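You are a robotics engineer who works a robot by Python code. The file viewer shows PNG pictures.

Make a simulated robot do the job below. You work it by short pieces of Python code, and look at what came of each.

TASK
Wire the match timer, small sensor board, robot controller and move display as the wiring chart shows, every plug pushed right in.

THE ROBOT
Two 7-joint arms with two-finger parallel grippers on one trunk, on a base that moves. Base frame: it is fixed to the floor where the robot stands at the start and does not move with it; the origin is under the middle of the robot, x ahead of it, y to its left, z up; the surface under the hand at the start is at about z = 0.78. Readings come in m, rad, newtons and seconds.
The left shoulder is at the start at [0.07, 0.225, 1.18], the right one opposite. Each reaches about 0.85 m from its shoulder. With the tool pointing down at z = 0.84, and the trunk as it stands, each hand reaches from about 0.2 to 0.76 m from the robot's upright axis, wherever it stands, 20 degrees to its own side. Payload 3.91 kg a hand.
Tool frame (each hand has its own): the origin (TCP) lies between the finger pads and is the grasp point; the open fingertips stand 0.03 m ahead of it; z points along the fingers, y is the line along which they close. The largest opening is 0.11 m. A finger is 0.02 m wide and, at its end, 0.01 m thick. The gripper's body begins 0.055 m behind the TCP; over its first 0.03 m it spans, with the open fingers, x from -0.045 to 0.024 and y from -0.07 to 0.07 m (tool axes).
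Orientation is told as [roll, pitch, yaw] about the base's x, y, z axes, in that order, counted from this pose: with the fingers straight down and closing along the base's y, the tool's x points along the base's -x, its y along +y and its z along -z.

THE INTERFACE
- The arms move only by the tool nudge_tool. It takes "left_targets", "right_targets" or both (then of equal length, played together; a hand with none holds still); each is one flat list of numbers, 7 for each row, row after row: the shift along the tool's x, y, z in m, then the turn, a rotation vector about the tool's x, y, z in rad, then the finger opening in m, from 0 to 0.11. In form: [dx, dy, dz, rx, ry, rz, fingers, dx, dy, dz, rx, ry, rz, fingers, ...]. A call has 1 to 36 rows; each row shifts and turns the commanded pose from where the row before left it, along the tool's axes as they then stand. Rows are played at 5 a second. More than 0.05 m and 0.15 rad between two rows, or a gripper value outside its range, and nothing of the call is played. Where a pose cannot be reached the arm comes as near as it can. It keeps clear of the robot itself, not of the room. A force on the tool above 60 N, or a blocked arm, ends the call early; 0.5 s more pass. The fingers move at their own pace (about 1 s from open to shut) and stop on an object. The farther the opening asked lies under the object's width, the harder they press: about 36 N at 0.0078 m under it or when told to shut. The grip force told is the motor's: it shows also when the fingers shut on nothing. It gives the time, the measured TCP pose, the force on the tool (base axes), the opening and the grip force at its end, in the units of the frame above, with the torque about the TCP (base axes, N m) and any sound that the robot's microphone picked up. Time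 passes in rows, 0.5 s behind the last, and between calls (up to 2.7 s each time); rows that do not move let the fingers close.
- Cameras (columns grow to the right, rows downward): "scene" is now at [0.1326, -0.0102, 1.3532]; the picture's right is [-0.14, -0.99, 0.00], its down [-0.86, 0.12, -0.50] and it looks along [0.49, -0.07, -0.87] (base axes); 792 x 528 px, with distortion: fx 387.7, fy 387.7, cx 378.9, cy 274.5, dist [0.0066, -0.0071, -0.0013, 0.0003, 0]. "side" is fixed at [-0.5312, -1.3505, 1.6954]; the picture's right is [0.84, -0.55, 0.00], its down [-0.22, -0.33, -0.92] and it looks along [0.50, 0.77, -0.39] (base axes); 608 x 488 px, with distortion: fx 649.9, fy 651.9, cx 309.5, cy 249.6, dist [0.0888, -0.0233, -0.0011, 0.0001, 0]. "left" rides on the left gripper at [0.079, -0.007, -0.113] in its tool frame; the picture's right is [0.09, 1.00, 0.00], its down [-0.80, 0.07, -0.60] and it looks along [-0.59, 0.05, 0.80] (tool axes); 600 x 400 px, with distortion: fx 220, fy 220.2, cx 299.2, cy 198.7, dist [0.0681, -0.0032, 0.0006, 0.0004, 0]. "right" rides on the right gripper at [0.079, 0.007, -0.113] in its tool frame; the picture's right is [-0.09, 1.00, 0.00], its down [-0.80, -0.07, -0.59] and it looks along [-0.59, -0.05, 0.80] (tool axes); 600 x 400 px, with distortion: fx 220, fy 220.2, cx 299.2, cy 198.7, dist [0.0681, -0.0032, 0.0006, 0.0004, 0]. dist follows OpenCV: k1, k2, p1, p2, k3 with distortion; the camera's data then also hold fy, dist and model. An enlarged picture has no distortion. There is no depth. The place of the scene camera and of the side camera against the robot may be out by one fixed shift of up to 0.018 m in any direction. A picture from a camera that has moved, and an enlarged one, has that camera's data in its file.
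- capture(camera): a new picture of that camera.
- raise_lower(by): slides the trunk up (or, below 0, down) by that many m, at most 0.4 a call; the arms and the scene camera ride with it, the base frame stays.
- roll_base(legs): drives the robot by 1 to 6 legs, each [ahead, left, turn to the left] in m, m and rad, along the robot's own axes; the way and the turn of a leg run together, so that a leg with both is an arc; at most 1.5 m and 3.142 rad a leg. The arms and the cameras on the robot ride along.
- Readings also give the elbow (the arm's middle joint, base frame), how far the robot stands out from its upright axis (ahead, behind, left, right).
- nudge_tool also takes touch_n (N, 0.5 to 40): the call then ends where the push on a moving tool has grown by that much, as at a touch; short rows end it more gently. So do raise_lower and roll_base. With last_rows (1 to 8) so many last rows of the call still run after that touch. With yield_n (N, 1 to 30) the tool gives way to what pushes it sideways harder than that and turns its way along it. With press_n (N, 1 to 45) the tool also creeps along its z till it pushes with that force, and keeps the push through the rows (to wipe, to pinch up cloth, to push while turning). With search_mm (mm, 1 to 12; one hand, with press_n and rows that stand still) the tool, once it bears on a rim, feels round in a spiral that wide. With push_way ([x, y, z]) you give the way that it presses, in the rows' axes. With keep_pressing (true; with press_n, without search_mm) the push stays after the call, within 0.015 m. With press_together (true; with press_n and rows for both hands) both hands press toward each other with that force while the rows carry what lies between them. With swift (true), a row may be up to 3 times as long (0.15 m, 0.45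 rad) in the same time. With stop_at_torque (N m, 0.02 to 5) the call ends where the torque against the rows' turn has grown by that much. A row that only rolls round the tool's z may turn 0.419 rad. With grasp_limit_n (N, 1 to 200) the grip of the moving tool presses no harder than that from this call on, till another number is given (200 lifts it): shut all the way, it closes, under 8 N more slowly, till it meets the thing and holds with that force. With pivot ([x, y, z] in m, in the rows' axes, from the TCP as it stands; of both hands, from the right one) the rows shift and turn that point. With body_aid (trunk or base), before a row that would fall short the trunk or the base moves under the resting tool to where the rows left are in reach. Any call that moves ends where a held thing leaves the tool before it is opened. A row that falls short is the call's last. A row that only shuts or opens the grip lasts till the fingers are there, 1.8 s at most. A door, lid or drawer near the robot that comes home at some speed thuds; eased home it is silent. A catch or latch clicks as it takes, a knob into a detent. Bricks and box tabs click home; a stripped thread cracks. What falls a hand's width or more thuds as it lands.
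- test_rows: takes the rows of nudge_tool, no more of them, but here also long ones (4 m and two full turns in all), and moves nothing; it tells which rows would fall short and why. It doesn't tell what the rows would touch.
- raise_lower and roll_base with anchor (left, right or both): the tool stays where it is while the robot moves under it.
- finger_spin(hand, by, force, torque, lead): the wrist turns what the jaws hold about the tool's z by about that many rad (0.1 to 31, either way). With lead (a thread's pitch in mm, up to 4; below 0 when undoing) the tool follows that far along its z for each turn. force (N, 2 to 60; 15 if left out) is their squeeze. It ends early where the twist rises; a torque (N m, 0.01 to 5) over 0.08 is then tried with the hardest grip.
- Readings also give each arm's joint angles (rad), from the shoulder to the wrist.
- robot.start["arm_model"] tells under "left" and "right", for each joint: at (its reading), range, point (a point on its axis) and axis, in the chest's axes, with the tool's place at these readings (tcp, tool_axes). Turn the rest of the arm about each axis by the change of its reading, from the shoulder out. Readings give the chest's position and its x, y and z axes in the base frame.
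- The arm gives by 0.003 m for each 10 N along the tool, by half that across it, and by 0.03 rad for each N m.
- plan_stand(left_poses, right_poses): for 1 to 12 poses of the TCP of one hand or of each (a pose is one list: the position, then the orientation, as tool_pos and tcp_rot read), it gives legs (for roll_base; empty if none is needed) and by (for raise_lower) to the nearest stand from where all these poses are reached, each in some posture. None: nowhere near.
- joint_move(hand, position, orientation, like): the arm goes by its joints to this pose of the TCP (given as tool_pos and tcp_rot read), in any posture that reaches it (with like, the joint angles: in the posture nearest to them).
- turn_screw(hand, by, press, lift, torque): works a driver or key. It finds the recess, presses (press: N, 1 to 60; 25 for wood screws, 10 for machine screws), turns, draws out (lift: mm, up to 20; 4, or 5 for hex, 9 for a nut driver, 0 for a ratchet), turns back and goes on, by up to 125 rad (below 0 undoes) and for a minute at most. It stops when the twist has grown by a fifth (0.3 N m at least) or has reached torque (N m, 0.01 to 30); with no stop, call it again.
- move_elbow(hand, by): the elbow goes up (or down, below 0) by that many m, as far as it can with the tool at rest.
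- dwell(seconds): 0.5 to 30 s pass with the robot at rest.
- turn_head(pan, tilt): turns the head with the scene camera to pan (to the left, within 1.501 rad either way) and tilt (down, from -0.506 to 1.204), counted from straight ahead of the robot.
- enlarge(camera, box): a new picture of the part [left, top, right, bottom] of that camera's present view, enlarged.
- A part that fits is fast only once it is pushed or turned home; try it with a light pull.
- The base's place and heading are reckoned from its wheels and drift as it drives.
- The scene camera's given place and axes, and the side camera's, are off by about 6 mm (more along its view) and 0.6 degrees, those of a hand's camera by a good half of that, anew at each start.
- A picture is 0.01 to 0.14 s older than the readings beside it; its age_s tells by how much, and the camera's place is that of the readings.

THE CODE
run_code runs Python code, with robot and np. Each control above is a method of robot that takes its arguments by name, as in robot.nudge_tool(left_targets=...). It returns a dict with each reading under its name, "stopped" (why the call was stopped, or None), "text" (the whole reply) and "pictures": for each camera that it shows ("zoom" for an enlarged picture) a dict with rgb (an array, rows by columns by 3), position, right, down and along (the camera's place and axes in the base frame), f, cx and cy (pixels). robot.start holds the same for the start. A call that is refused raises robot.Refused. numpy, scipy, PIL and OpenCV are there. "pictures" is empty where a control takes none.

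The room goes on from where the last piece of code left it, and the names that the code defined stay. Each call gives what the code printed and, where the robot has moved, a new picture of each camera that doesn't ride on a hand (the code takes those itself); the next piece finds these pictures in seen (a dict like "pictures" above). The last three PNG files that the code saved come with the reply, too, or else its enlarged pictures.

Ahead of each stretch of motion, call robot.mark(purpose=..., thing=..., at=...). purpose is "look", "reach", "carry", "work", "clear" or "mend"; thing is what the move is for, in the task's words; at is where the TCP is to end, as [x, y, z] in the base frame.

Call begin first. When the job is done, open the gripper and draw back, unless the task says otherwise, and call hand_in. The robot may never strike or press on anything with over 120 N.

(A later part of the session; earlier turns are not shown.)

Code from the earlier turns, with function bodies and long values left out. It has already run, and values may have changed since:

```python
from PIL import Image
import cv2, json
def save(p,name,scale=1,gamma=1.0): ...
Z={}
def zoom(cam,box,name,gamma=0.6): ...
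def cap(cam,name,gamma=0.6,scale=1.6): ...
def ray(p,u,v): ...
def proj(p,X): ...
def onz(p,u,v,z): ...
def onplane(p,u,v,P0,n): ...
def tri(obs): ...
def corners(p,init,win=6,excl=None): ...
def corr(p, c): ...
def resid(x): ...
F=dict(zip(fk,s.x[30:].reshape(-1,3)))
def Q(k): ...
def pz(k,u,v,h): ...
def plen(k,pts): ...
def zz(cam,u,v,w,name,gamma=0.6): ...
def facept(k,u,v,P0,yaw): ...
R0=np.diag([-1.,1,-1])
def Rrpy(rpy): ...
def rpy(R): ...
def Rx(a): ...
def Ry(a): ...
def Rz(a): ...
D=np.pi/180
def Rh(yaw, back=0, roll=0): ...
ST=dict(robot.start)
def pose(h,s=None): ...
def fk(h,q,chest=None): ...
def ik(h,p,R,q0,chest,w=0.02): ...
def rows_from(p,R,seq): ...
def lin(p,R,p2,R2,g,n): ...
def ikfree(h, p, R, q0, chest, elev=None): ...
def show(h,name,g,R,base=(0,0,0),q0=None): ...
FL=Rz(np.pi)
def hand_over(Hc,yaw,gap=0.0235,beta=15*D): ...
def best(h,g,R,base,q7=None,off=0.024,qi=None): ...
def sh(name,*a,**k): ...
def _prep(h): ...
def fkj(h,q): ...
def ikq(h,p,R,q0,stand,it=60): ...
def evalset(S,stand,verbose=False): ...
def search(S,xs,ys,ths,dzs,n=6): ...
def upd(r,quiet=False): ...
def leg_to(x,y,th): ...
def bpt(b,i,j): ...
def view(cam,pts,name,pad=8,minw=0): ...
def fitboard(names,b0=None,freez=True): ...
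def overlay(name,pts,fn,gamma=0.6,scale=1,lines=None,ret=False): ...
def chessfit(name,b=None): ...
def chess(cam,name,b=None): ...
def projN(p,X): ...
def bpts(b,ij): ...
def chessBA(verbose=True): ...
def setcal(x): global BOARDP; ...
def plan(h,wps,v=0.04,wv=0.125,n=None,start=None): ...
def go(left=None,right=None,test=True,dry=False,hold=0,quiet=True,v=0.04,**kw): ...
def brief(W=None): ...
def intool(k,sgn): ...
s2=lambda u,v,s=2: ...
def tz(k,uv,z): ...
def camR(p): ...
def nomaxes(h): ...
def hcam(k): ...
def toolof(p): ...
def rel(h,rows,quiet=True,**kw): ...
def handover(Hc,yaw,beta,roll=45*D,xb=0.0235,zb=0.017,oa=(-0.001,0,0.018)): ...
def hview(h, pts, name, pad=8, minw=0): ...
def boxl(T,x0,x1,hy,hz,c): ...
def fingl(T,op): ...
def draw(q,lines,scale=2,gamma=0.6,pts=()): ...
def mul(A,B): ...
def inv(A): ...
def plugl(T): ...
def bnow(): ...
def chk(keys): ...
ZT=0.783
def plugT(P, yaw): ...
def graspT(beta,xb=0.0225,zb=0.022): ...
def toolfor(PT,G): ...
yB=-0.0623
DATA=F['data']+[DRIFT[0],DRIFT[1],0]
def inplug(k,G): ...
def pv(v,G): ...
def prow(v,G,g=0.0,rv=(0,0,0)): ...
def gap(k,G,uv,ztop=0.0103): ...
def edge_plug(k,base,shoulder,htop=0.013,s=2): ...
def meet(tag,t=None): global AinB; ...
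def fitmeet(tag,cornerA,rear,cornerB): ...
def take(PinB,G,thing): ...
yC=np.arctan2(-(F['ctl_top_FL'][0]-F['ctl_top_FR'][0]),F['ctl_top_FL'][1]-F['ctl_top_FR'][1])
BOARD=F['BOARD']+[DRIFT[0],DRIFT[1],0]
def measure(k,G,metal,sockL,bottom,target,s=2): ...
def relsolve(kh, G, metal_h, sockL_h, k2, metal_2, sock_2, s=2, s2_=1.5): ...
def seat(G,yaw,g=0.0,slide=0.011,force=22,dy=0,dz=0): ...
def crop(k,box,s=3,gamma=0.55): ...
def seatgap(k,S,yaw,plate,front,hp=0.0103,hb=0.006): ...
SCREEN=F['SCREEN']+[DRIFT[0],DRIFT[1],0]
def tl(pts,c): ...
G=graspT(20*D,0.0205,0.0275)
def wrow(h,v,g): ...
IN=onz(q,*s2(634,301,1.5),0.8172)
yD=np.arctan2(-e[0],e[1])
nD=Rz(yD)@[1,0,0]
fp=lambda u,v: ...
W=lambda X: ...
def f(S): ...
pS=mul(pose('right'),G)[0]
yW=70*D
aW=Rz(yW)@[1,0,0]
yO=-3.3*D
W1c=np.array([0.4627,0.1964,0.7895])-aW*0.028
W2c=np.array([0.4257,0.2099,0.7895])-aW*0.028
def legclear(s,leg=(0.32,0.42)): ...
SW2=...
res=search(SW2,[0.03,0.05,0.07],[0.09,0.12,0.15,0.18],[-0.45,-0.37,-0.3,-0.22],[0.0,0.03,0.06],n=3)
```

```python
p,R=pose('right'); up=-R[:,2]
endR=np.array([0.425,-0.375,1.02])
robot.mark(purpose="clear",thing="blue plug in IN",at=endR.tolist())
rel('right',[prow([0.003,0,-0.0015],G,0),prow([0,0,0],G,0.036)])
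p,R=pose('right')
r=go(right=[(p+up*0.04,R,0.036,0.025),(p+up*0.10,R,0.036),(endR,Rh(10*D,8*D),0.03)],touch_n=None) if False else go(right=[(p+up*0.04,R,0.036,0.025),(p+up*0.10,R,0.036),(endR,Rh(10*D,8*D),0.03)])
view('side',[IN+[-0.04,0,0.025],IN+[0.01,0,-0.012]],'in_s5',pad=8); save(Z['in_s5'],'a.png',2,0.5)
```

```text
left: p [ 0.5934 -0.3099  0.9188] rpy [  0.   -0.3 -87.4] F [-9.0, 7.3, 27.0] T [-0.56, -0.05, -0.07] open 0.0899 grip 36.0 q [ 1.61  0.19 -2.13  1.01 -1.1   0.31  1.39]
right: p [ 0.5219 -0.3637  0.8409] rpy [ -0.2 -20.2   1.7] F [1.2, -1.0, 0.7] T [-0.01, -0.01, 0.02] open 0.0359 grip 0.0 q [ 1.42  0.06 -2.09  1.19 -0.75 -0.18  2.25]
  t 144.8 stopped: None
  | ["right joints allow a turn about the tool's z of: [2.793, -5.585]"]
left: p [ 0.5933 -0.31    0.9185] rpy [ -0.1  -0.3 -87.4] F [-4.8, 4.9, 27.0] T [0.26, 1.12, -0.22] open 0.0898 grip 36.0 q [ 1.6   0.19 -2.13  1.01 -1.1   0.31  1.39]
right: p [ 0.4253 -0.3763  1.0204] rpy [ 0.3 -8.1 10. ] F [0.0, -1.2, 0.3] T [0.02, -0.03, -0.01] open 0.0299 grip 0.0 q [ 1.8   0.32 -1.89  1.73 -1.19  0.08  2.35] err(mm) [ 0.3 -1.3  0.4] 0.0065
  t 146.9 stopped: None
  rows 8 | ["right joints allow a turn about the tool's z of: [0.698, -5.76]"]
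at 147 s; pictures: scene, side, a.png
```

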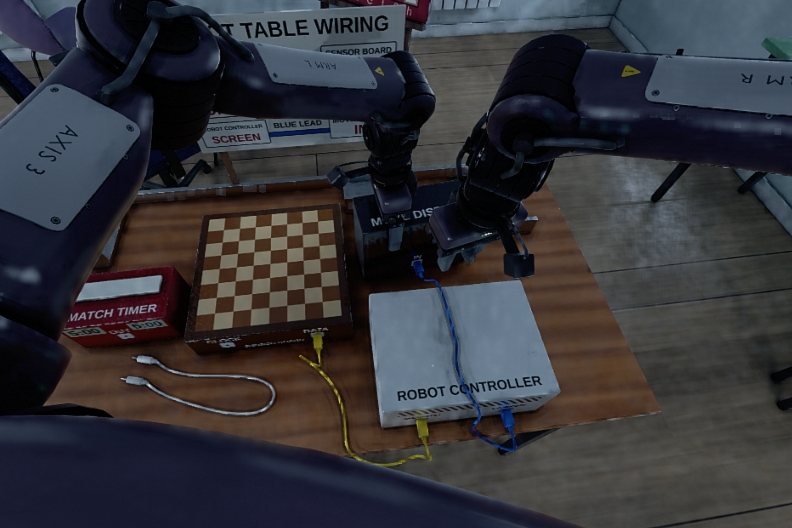

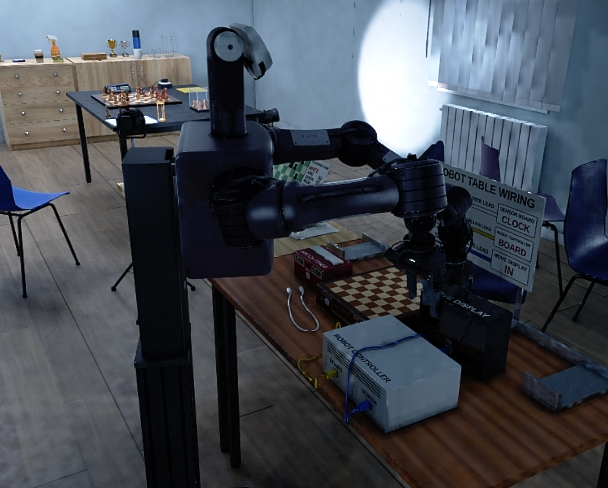

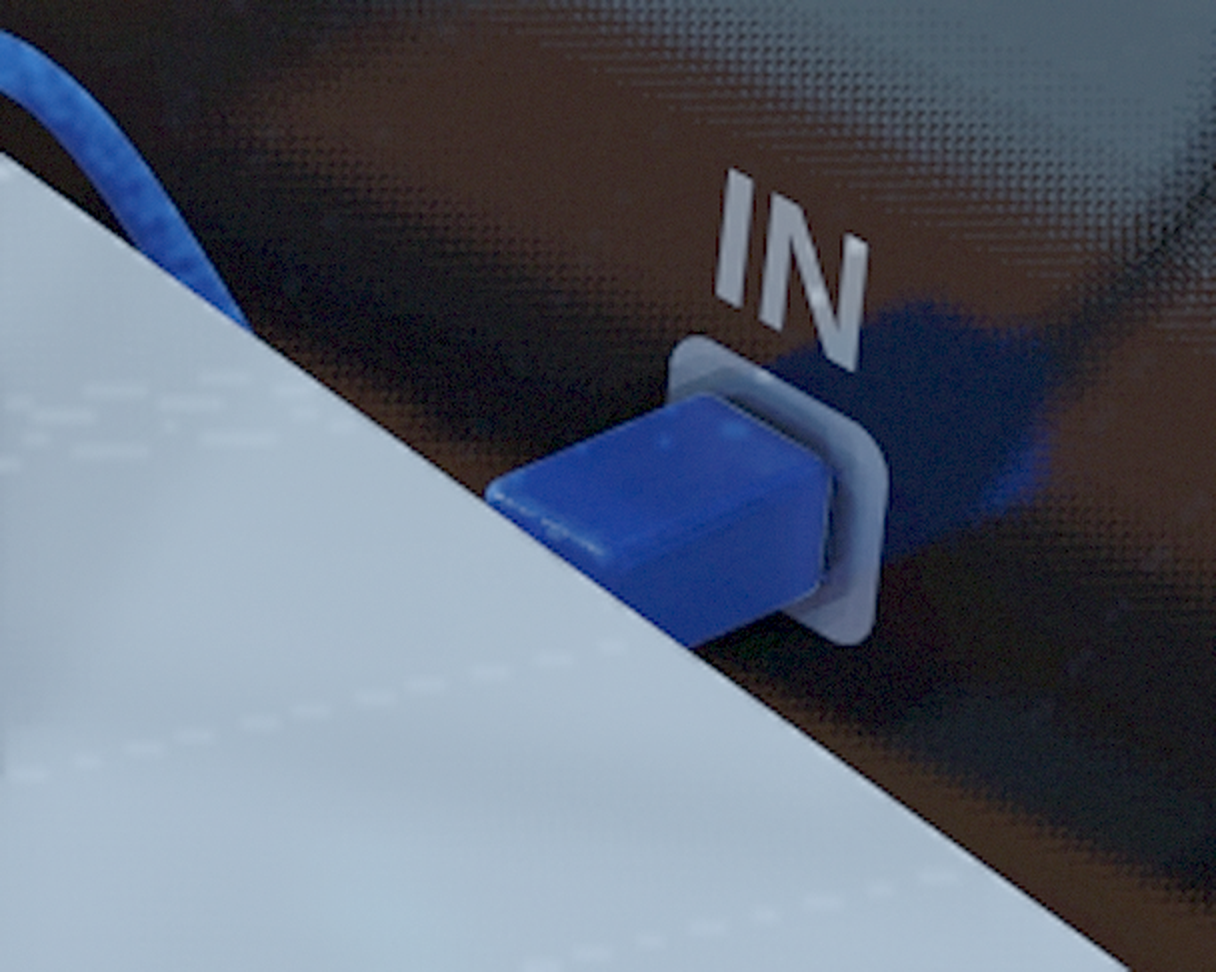

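```python
INn=IN+nD*0.003+[0,0,0.002]
ims=[]
for nm,S_ in [('IN',INn),('SCREEN',SCREEN),('BOARD',BOARD),('DATA',DATA)]:
    view('side',[S_+[-0.02,0,0.018],S_+[0.01,0,-0.014]],'sd_'+nm,pad=3)
    print(nm,Z['sd_'+nm]['f'],np.linalg.norm(S_-Z['sd_'+nm]['position']))
    ims.append(cv2.resize((255*(np.asarray(Z['sd_'+nm]['rgb'])/255.)**0.5).astype(np.uint8),(760,610),interpolation=cv2.INTER_CUBIC))
Image.fromarray(np.vstack([np.hstack(ims[:2]),np.hstack(ims[2:])])).save('a.png')
```

```text
IN 10279.8 1.7070610264900126
SCREEN 10279.8 1.485286650884004
BOARD 10279.8 1.5802511739505365
DATA 10279.8 1.7779124599403846
at 147 s; pictures: a.png
```

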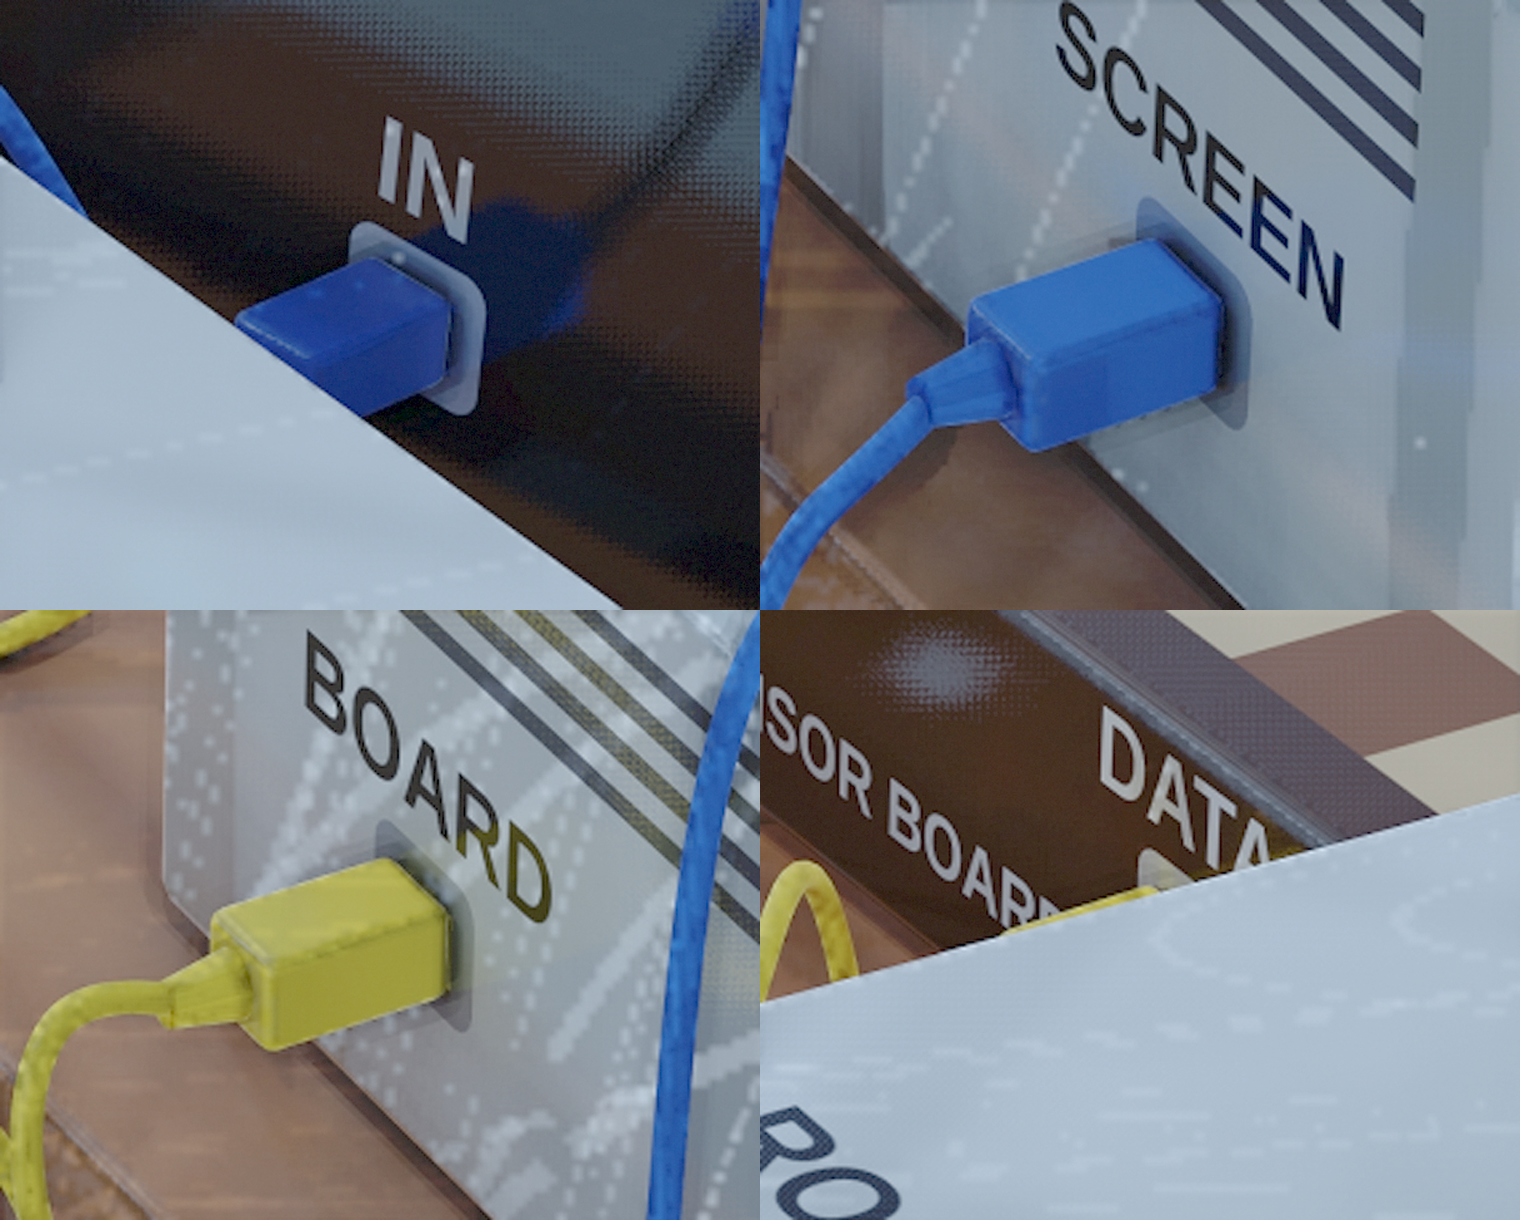

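```python
p,R=pose('left'); tgt=p-nD*0.037
robot.mark(purpose="carry",thing="move display back to its place",at=tgt.tolist())
r=go(left=[(p-nD*0.004+[0,0,0.009],R,0.075,0.01),(p-nD*0.033+[0,0,0.009],R,0.075,0.012),(tgt+[0,0,0.0055],R,0.075,0.008)])
view('side',[IN+[-0.12,0.1,0.13],IN+[0.05,-0.1,-0.04]],'in_s6',pad=8); save(Z['in_s6'],'a.png',1.5,0.5)
```

```text
left: p [ 0.5683 -0.3106  0.9181] rpy [  2.5  -0.5 -86.5] F [12.4, -0.4, 13.4] T [0.45, -0.81, 0.3] open 0.0898 grip 36.2 q [ 1.62  0.26 -2.08  1.21 -1.11  0.17  1.51] err(mm) [12.   0.7 -5.9] 0.0470
right: p [ 0.4272 -0.3768  1.0203] rpy [ 0.3 -8.  10. ] F [0.3, -0.3, 0.2] T [-0.03, 0.03, 0.04] open 0.0299 grip 0.0 q [ 1.8   0.32 -1.89  1.74 -1.19  0.08  2.36]
  t 148.3 stopped: None
  rows 6 | ["left joints allow a turn about the tool's z of: [4.712, -1.745]"]
at 148 s; pictures: scene, side, a.png
```

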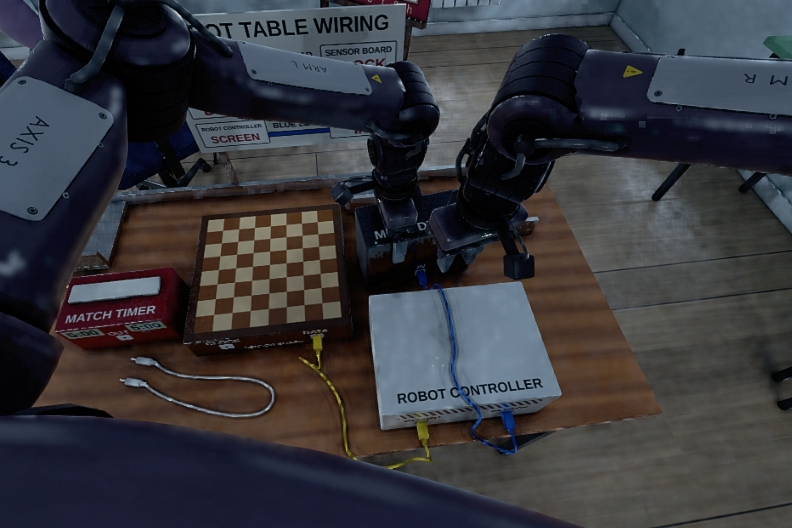

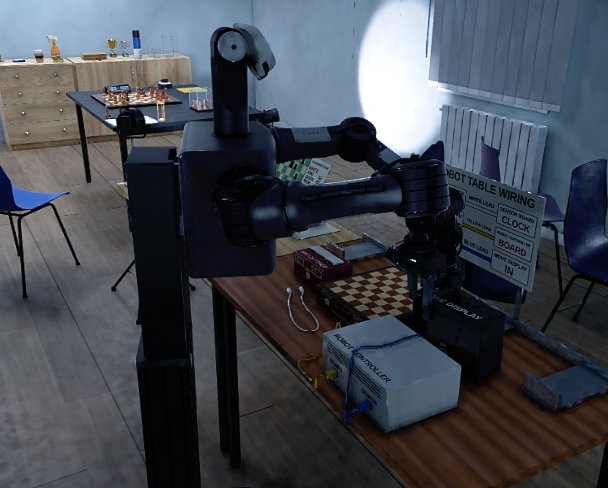

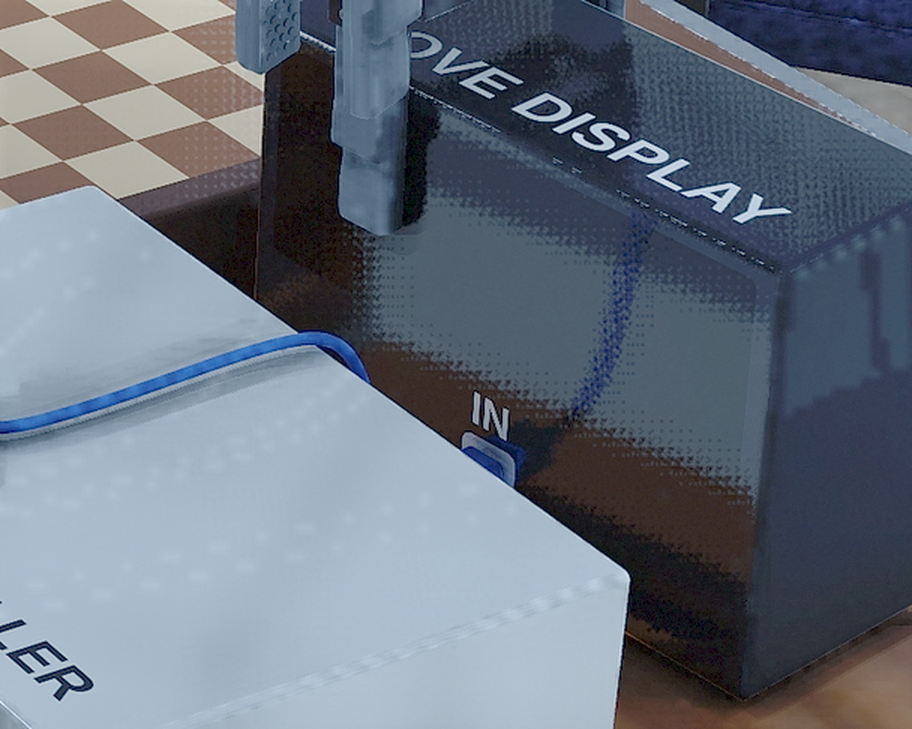

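```python
r=rel('left',[wrow('left',[0,0,0.005],0.075),wrow('left',[0.001,0,0.003],0.075),wrow('left',[0.002,0,-0.001],0.075),wrow('left',[0.001,0,-0.002],0.075)])
```

```text
left: p [ 0.5641 -0.3105  0.9169] rpy [  0.1  -0.2 -87. ] F [2.5, -0.4, 3.3] T [0.03, 0.27, 0.17] open 0.0898 grip 36.0 q [ 1.62  0.25 -2.08  1.19 -1.12  0.22  1.48]
right: p [ 0.426  -0.3755  1.0204] rpy [ 0.3 -8.  10. ] F [-0.3, -0.2, 0.2] T [0.03, -0.05, -0.03] open 0.0299 grip 0.0 q [ 1.8   0.32 -1.89  1.74 -1.19  0.08  2.36]
  t 149.5 stopped: None
  | ["left joints allow a turn about the tool's z of: [4.712, -1.745]"]
at 150 s; pictures: scene, side
```

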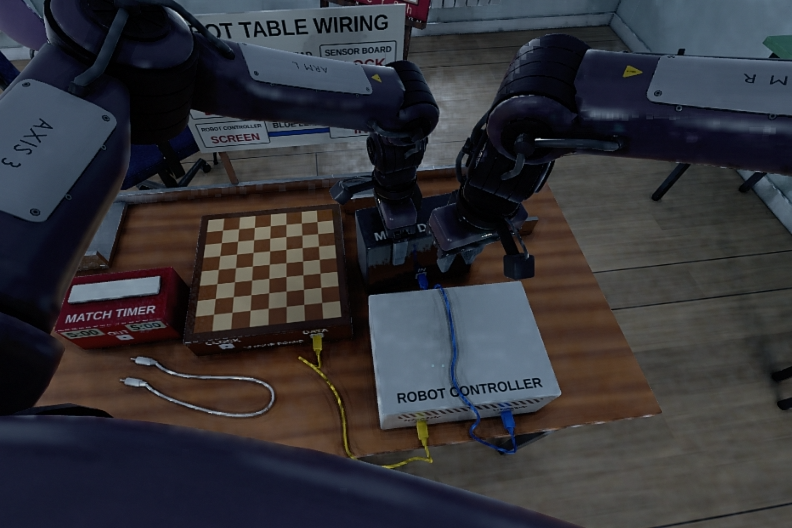

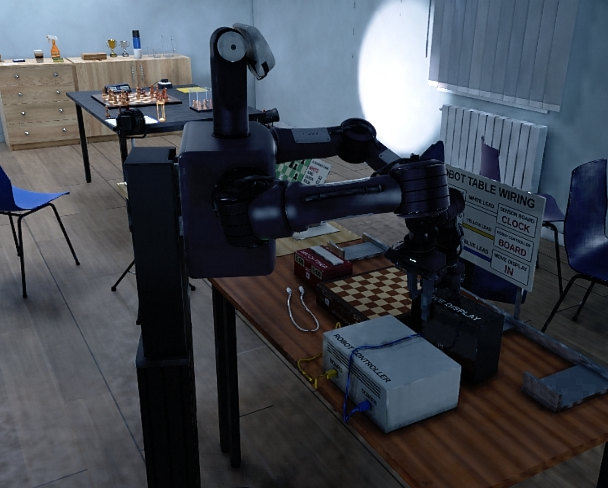

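```python
p,R=pose('left'); endL=np.array([0.625,-0.21,1.03])
robot.mark(purpose="clear",thing="move display",at=endL.tolist())
rel('left',[[0,0,0,0,0,0,0.11]])
p,R=pose('left')
r=go(left=[(p+[0,0,0.075],R,0.11,0.03),(endL,Rh(-100*D),0.08)])
print(ST['stands out'])
view('scene',[IN+[-0.08,0.03,0.03],IN+[-0.01,-0.03,-0.02]],'in_c1',pad=6); save(Z['in_c1'],'a.png',1.5,0.5)
```

```text
left: p [ 0.5639 -0.3107  0.9164] rpy [ -0.2  -0.3 -87.3] F [-0.5, -0.3, 0.6] T [0.03, -0.02, -0.02] open 0.1098 grip 0.1 q [ 1.61  0.25 -2.07  1.19 -1.12  0.22  1.48]
right: p [ 0.4263 -0.3758  1.0199] rpy [ 0.3 -8.  10. ] F [-0.1, 0.1, -0.3] T [0.01, -0.04, -0.01] open 0.0299 grip 0.1 q [ 1.8   0.32 -1.89  1.74 -1.19  0.08  2.36]
  t 151.5 stopped: None
  | ["left joints allow a turn about the tool's z of: [4.712, -1.745]"]
left: p [ 0.6217 -0.2121  1.03  ] rpy [   0.1    0.4 -100.1] F [-0.2, 0.3, -0.3] T [-0.02, 0.01, 0.01] open 0.0801 grip 0.1 q [ 1.87  0.53 -2.1   1.35 -1.26  0.33  1.08] err(mm) [-3.3 -2.1  0. ] 0.0073
right: p [ 0.4274 -0.3755  1.0206] rpy [ 0.4 -8.  10. ] F [0.1, 0.1, 0.2] T [0.01, 0.07, -0.01] open 0.0299 grip 0.0 q [ 1.8   0.32 -1.89  1.74 -1.19  0.08  2.36]
  t 154.0 stopped: None
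  rows 8 | ["left joints allow a turn about the tool's z of: [4.189, -1.92]"]
[0.636, 0.265, 0.443, 0.367]
at 154 s; pictures: scene, side, a.png
```

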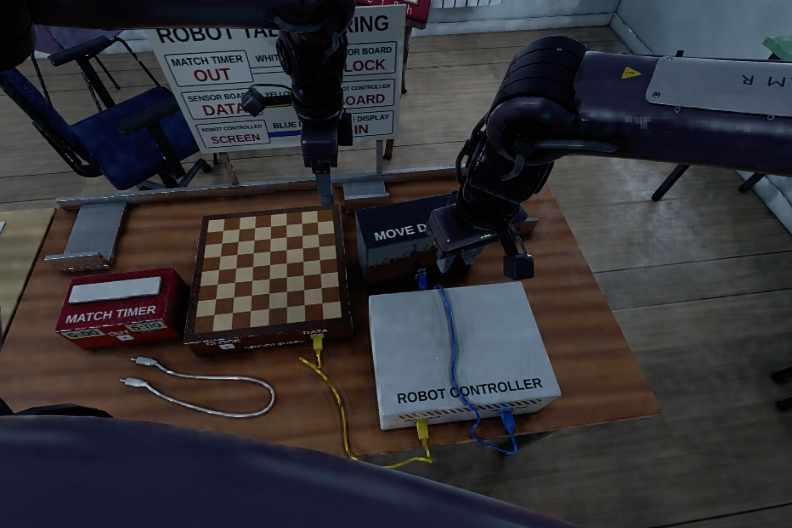

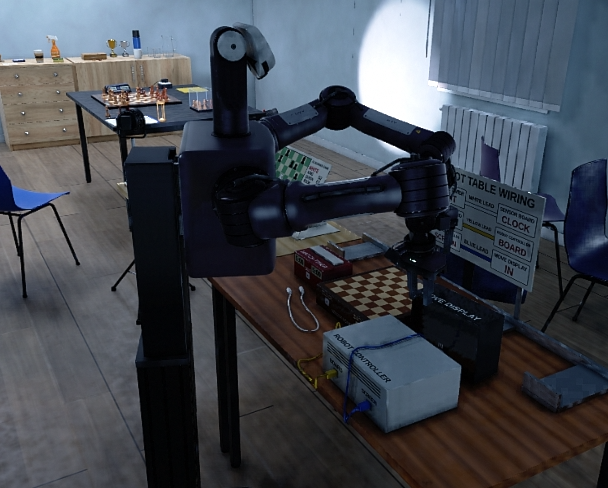

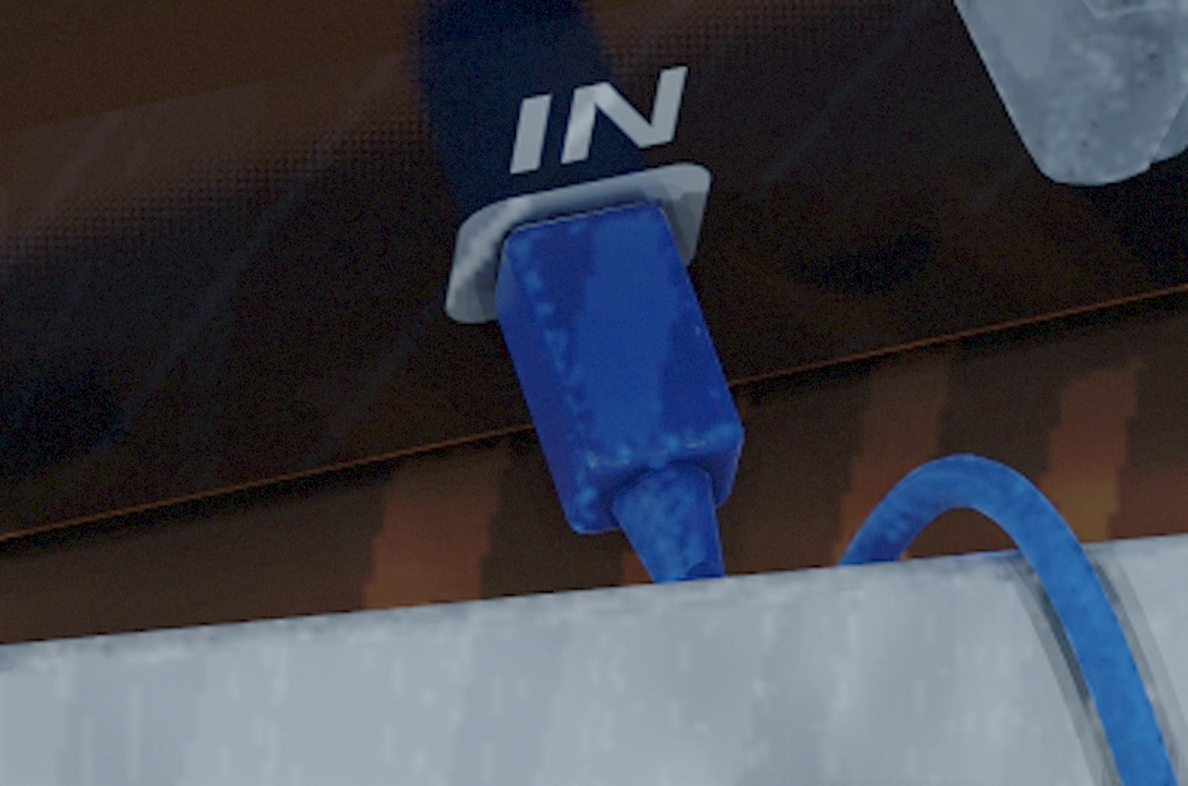

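```python
INf=IN-nD*0.027
print('gap IN',seatgap('in_c1',INf,yD,s2(583,184,1.5),s2(585,214,1.5)))
view('scene',[DATA+[-0.04,0.02,0.02],DATA+[0.005,-0.02,-0.015]],'da_c1',pad=4); save(Z['da_c1'],'a.png',1.5,0.5)
view('scene',[BOARD+[-0.04,0.02,0.02],BOARD+[0.005,-0.02,-0.015]],'bo_c1',pad=4); save(Z['bo_c1'],'b.png',1.5,0.5)
view('scene',[SCREEN+[-0.04,0.02,0.02],SCREEN+[0.005,-0.02,-0.015]],'sc_c1',pad=4); save(Z['sc_c1'],'c.png',1.5,0.5)
print(leg_to(0.04,0.15,-0.24))
```

```text
gap IN 0.5086369056478031
[-0.07182823489369404, 0.30012316398337324, 0.21300000000000002]
at 154 s; pictures: a.png, b.png, c.png
```

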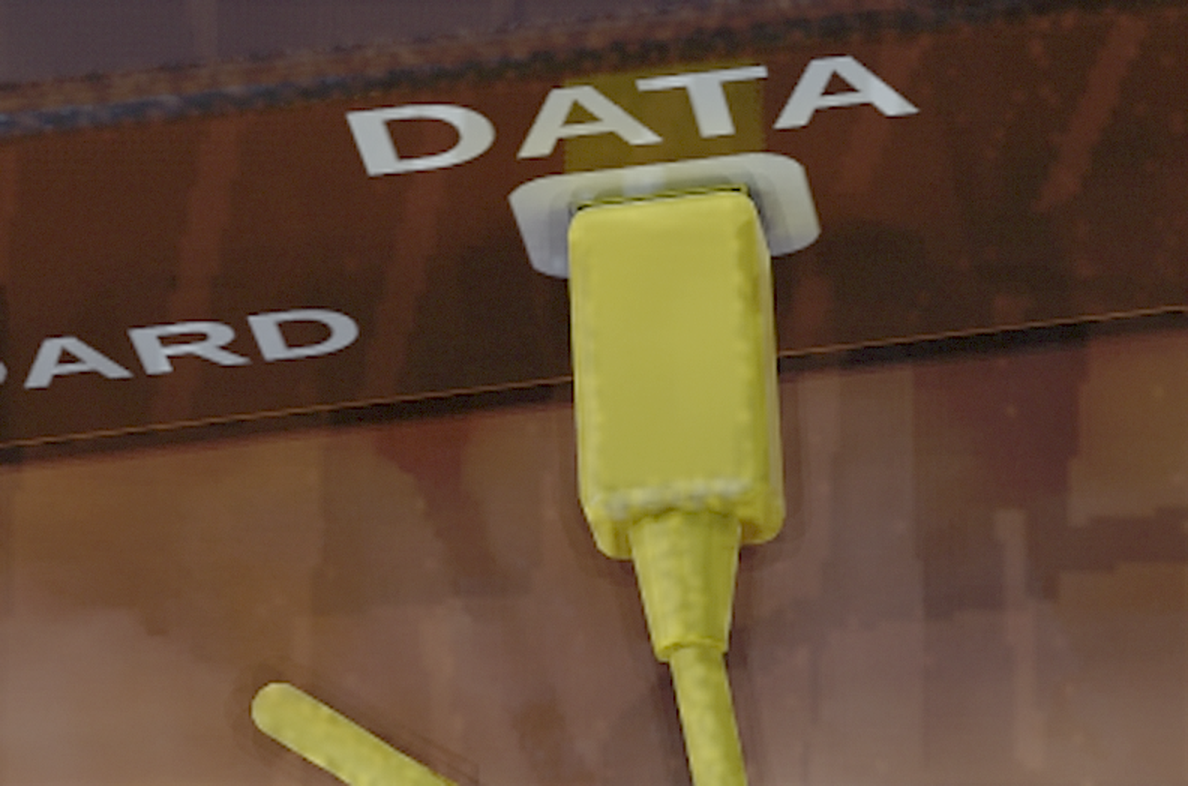

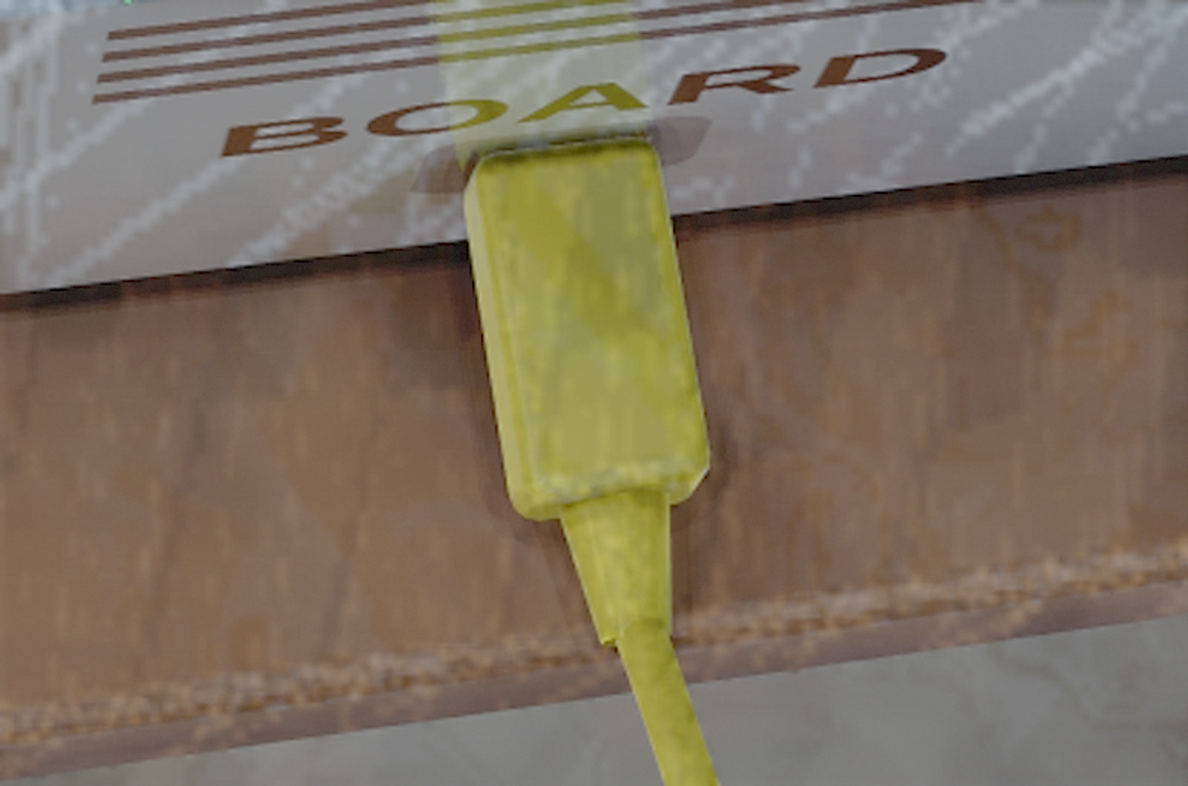

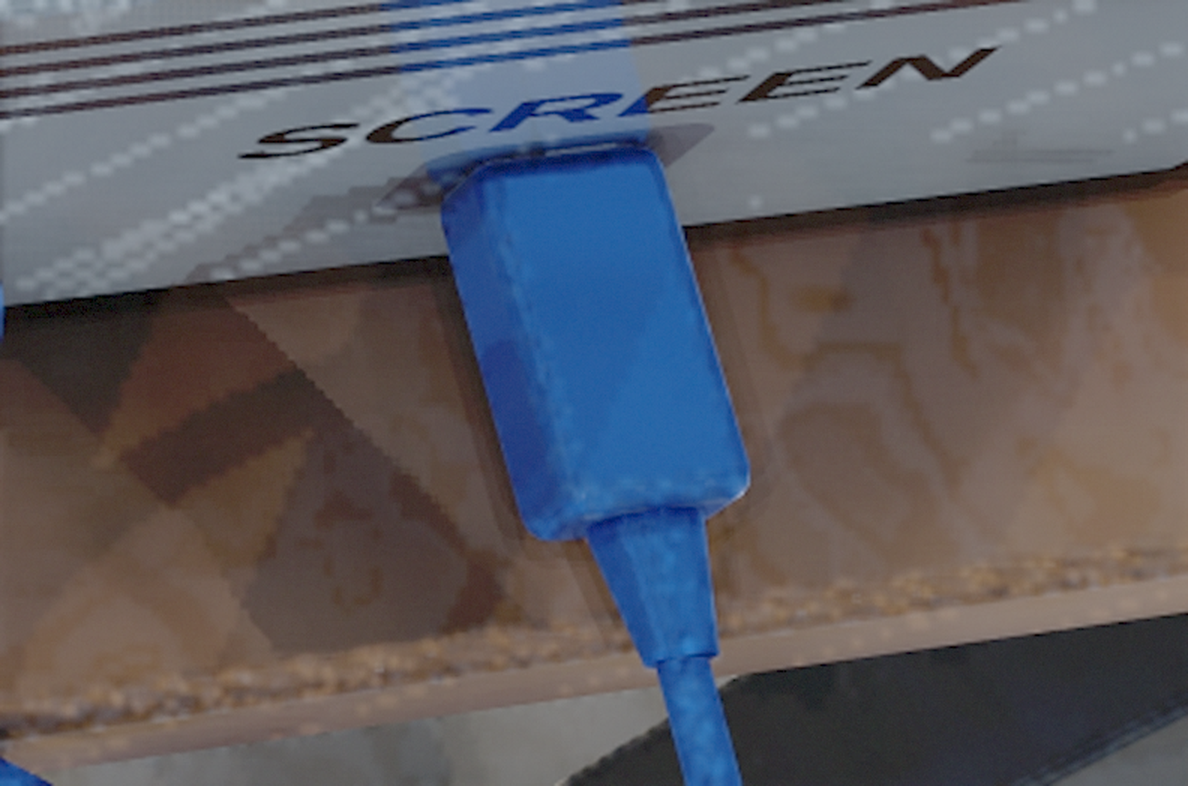

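```python
print('gap DATA',seatgap('da_c1',DATA,yB,s2(660,164,1.5),s2(660,198,1.5)),'BOARD',seatgap('bo_c1',BOARD,yC,s2(565,128,1.5),s2(567,144,1.5)),'SCREEN',seatgap('sc_c1',SCREEN,yC,s2(565,139,1.5),s2(567,155,1.5)))
robot.mark(purpose="reach",thing="white lead's far plug",at=(W1c+[0,0,0.023]).tolist())
r=upd(robot.roll_base(legs=[leg_to(0.04,0.15,-0.24)]),True); print(ST['robot x, y, heading'],ST['stopped'])
if ST['stopped'] is None:
    r=upd(robot.raise_lower(by=-0.05),True); print(ST['chest position'])
brief()
view('scene',[W1c+[0.06,0.08,0.03],W1c+[-0.06,-0.04,0]],'w_c1',pad=6); save(Z['w_c1'],'a.png',1.5,0.6)
```

```text
gap DATA 0.9779328133059505 BOARD 0.3952070463454903 SCREEN 0.354745103783984
[0.0454, 0.1538, -0.249] None
[0.0512, 0.1541, 1.2468]
left: p [0.6561 0.227  0.9802] rpy [  0.2   0.3 -88.4] F [0.3, -0.2, -0.4] T [0.04, 0.0, 0.0] open 0.0801 grip 0.1 q [ 1.88  0.53 -2.1   1.35 -1.26  0.33  1.08]
right: p [0.4998 0.0241 0.9708] rpy [ 0.2 -7.8 21.8] F [0.8, 0.2, -0.8] T [-0.01, -0.02, 0.01] open 0.0299 grip 0.0 q [ 1.81  0.32 -1.89  1.74 -1.19  0.08  2.36]
  t 157.9 stopped: None
at 158 s; pictures: scene, side, a.png
```

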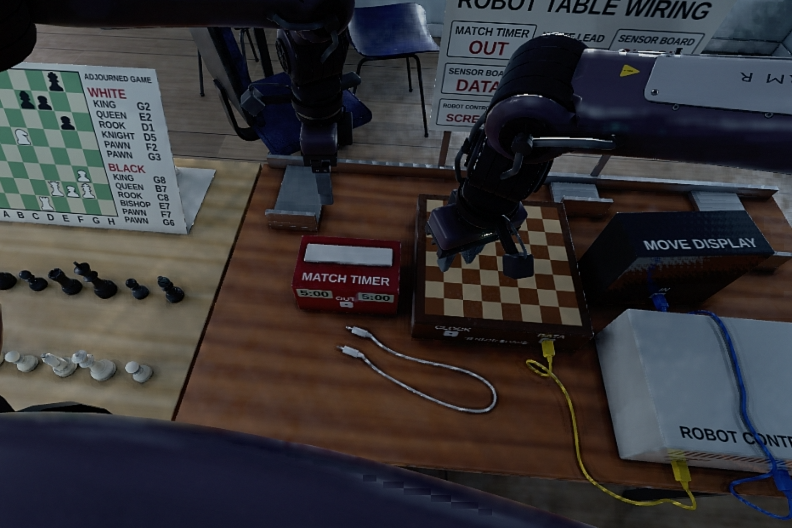

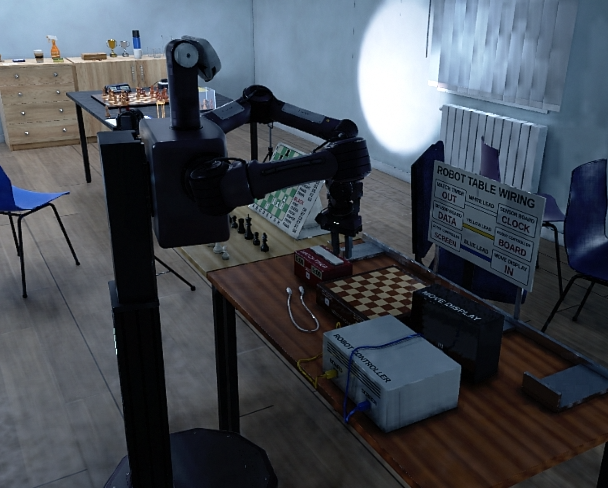

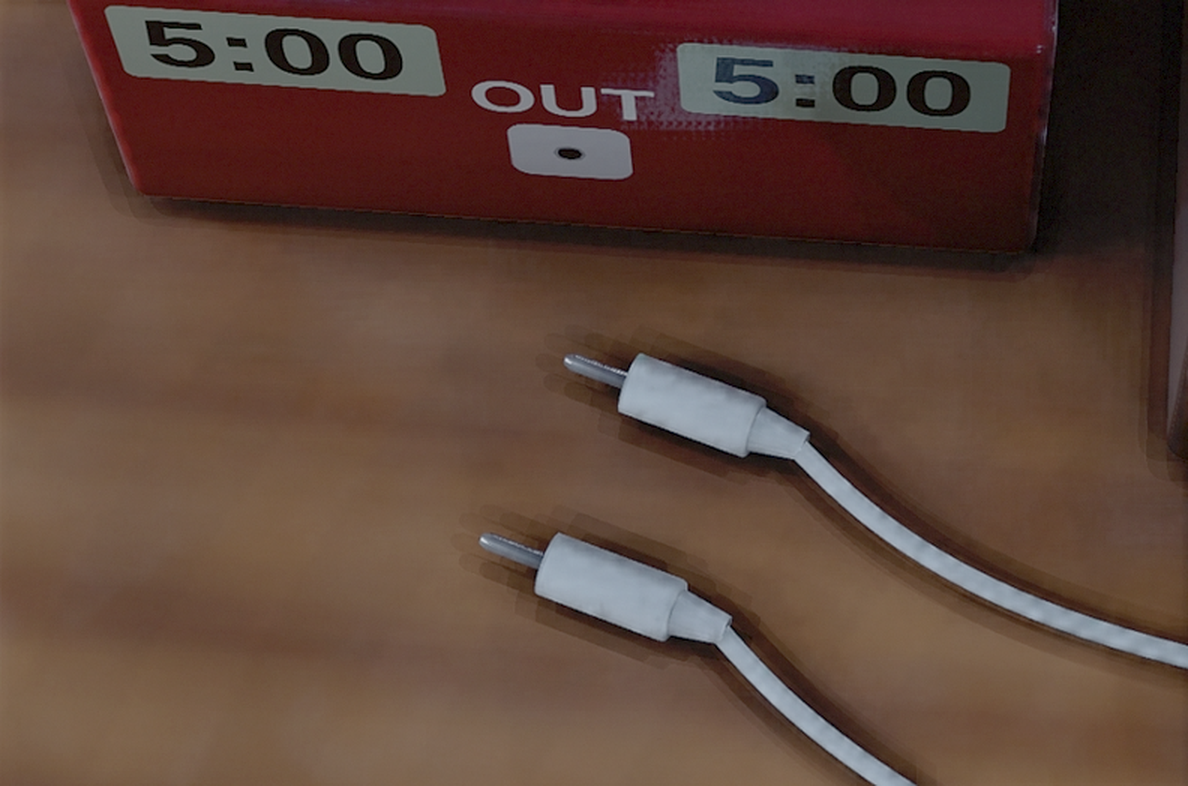

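```python
q=Q('w_c1'); o=lambda u,v,z: onz(q,*s2(u,v,1.5),z)
zc=ZT+0.0063
WP={}
for nm,tip,f1,f2,r1_,r2_,boot in [('W1',(565,360),(640,353),(619,411),(767,401),(744,457),(803,445)),('W2',(480,540),(558,532),(535,591),(689,581),(666,641),(726,629))]:
    fr=(o(*f1,zc)+o(*f2,zc))/2; re=(o(*r1_,zc)+o(*r2_,zc))/2; tp_=o(*tip,zc); bo=o(*boot,zc)
    a=tp_-bo; print(nm,'front',fr,'len',np.linalg.norm(fr-re),'pin',np.linalg.norm(tp_-fr),'boot',np.linalg.norm(re-bo),'dia',np.linalg.norm(o(*f1,zc)-o(*f2,zc)),'yaw',np.arctan2(a[1],a[0])/D,np.arctan2(*(fr-re)[1::-1])/D)
    WP[nm]=(fr,np.arctan2(a[1],a[0]))
b1,b2=o(145,195,ZT+0.001),o(1030,250,ZT+0.001); print('timer bottom',b1,b2,np.arctan2(-(b1-b2)[0],(b1-b2)[1])/D)
print('OUT',o(569,153,0.817), onplane(q,*s2(569,153,1.5),b1,Rz(yO)@[1,0,0]))
view('scene',[F['clock']+[0.02,0.07,0.03],F['clock']+[-0.02,-0.05,-0.035]],'cl_c1',pad=4); save(Z['cl_c1'],'a.png',1.5,0.5)
view('scene',[[0.48,0.3,0.87],[0.64,0.08,0.87],[0.48,0.08,0.8]],'tm_c1',pad=4); save(Z['tm_c1'],'b.png',1.5,0.6)
view('side',[[0.48,0.3,0.87],[0.64,0.08,0.87],[0.48,0.08,0.8],[0.41,0.2,0.78]],'tm_s1',pad=4); save(Z['tm_s1'],'c.png',2,0.6)
chess('scene','ch_w',bnow()); dW=fitboard(['ch_w'],bnow())
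```

```text
W1 front [0.4614 0.1834 0.7893] len 0.026139596199017658 pin 0.013354195854519212 boot 0.00962958352705838 dia 0.012607806623770342 yaw 69.8399154934354 68.99704365506858
W2 front [0.4249 0.1971 0.7893] len 0.026447537469152356 pin 0.013293424083649178 boot 0.009670471734940516 dia 0.012187819894534949 yaw 70.19582598953154 69.37080793691723
timer bottom [0.5028 0.2819 0.784 ] [0.4932 0.1059 0.784 ] -3.114552680674813
OUT [0.4961 0.1952 0.817 ] [0.4978 0.1955 0.8137]
28 0.14896655
['ch_w'] d [ 0.0043  0.0001  0.     -0.008 ] rms 0.15634677663078925
at 158 s; pictures: a.png, b.png, c.png
```

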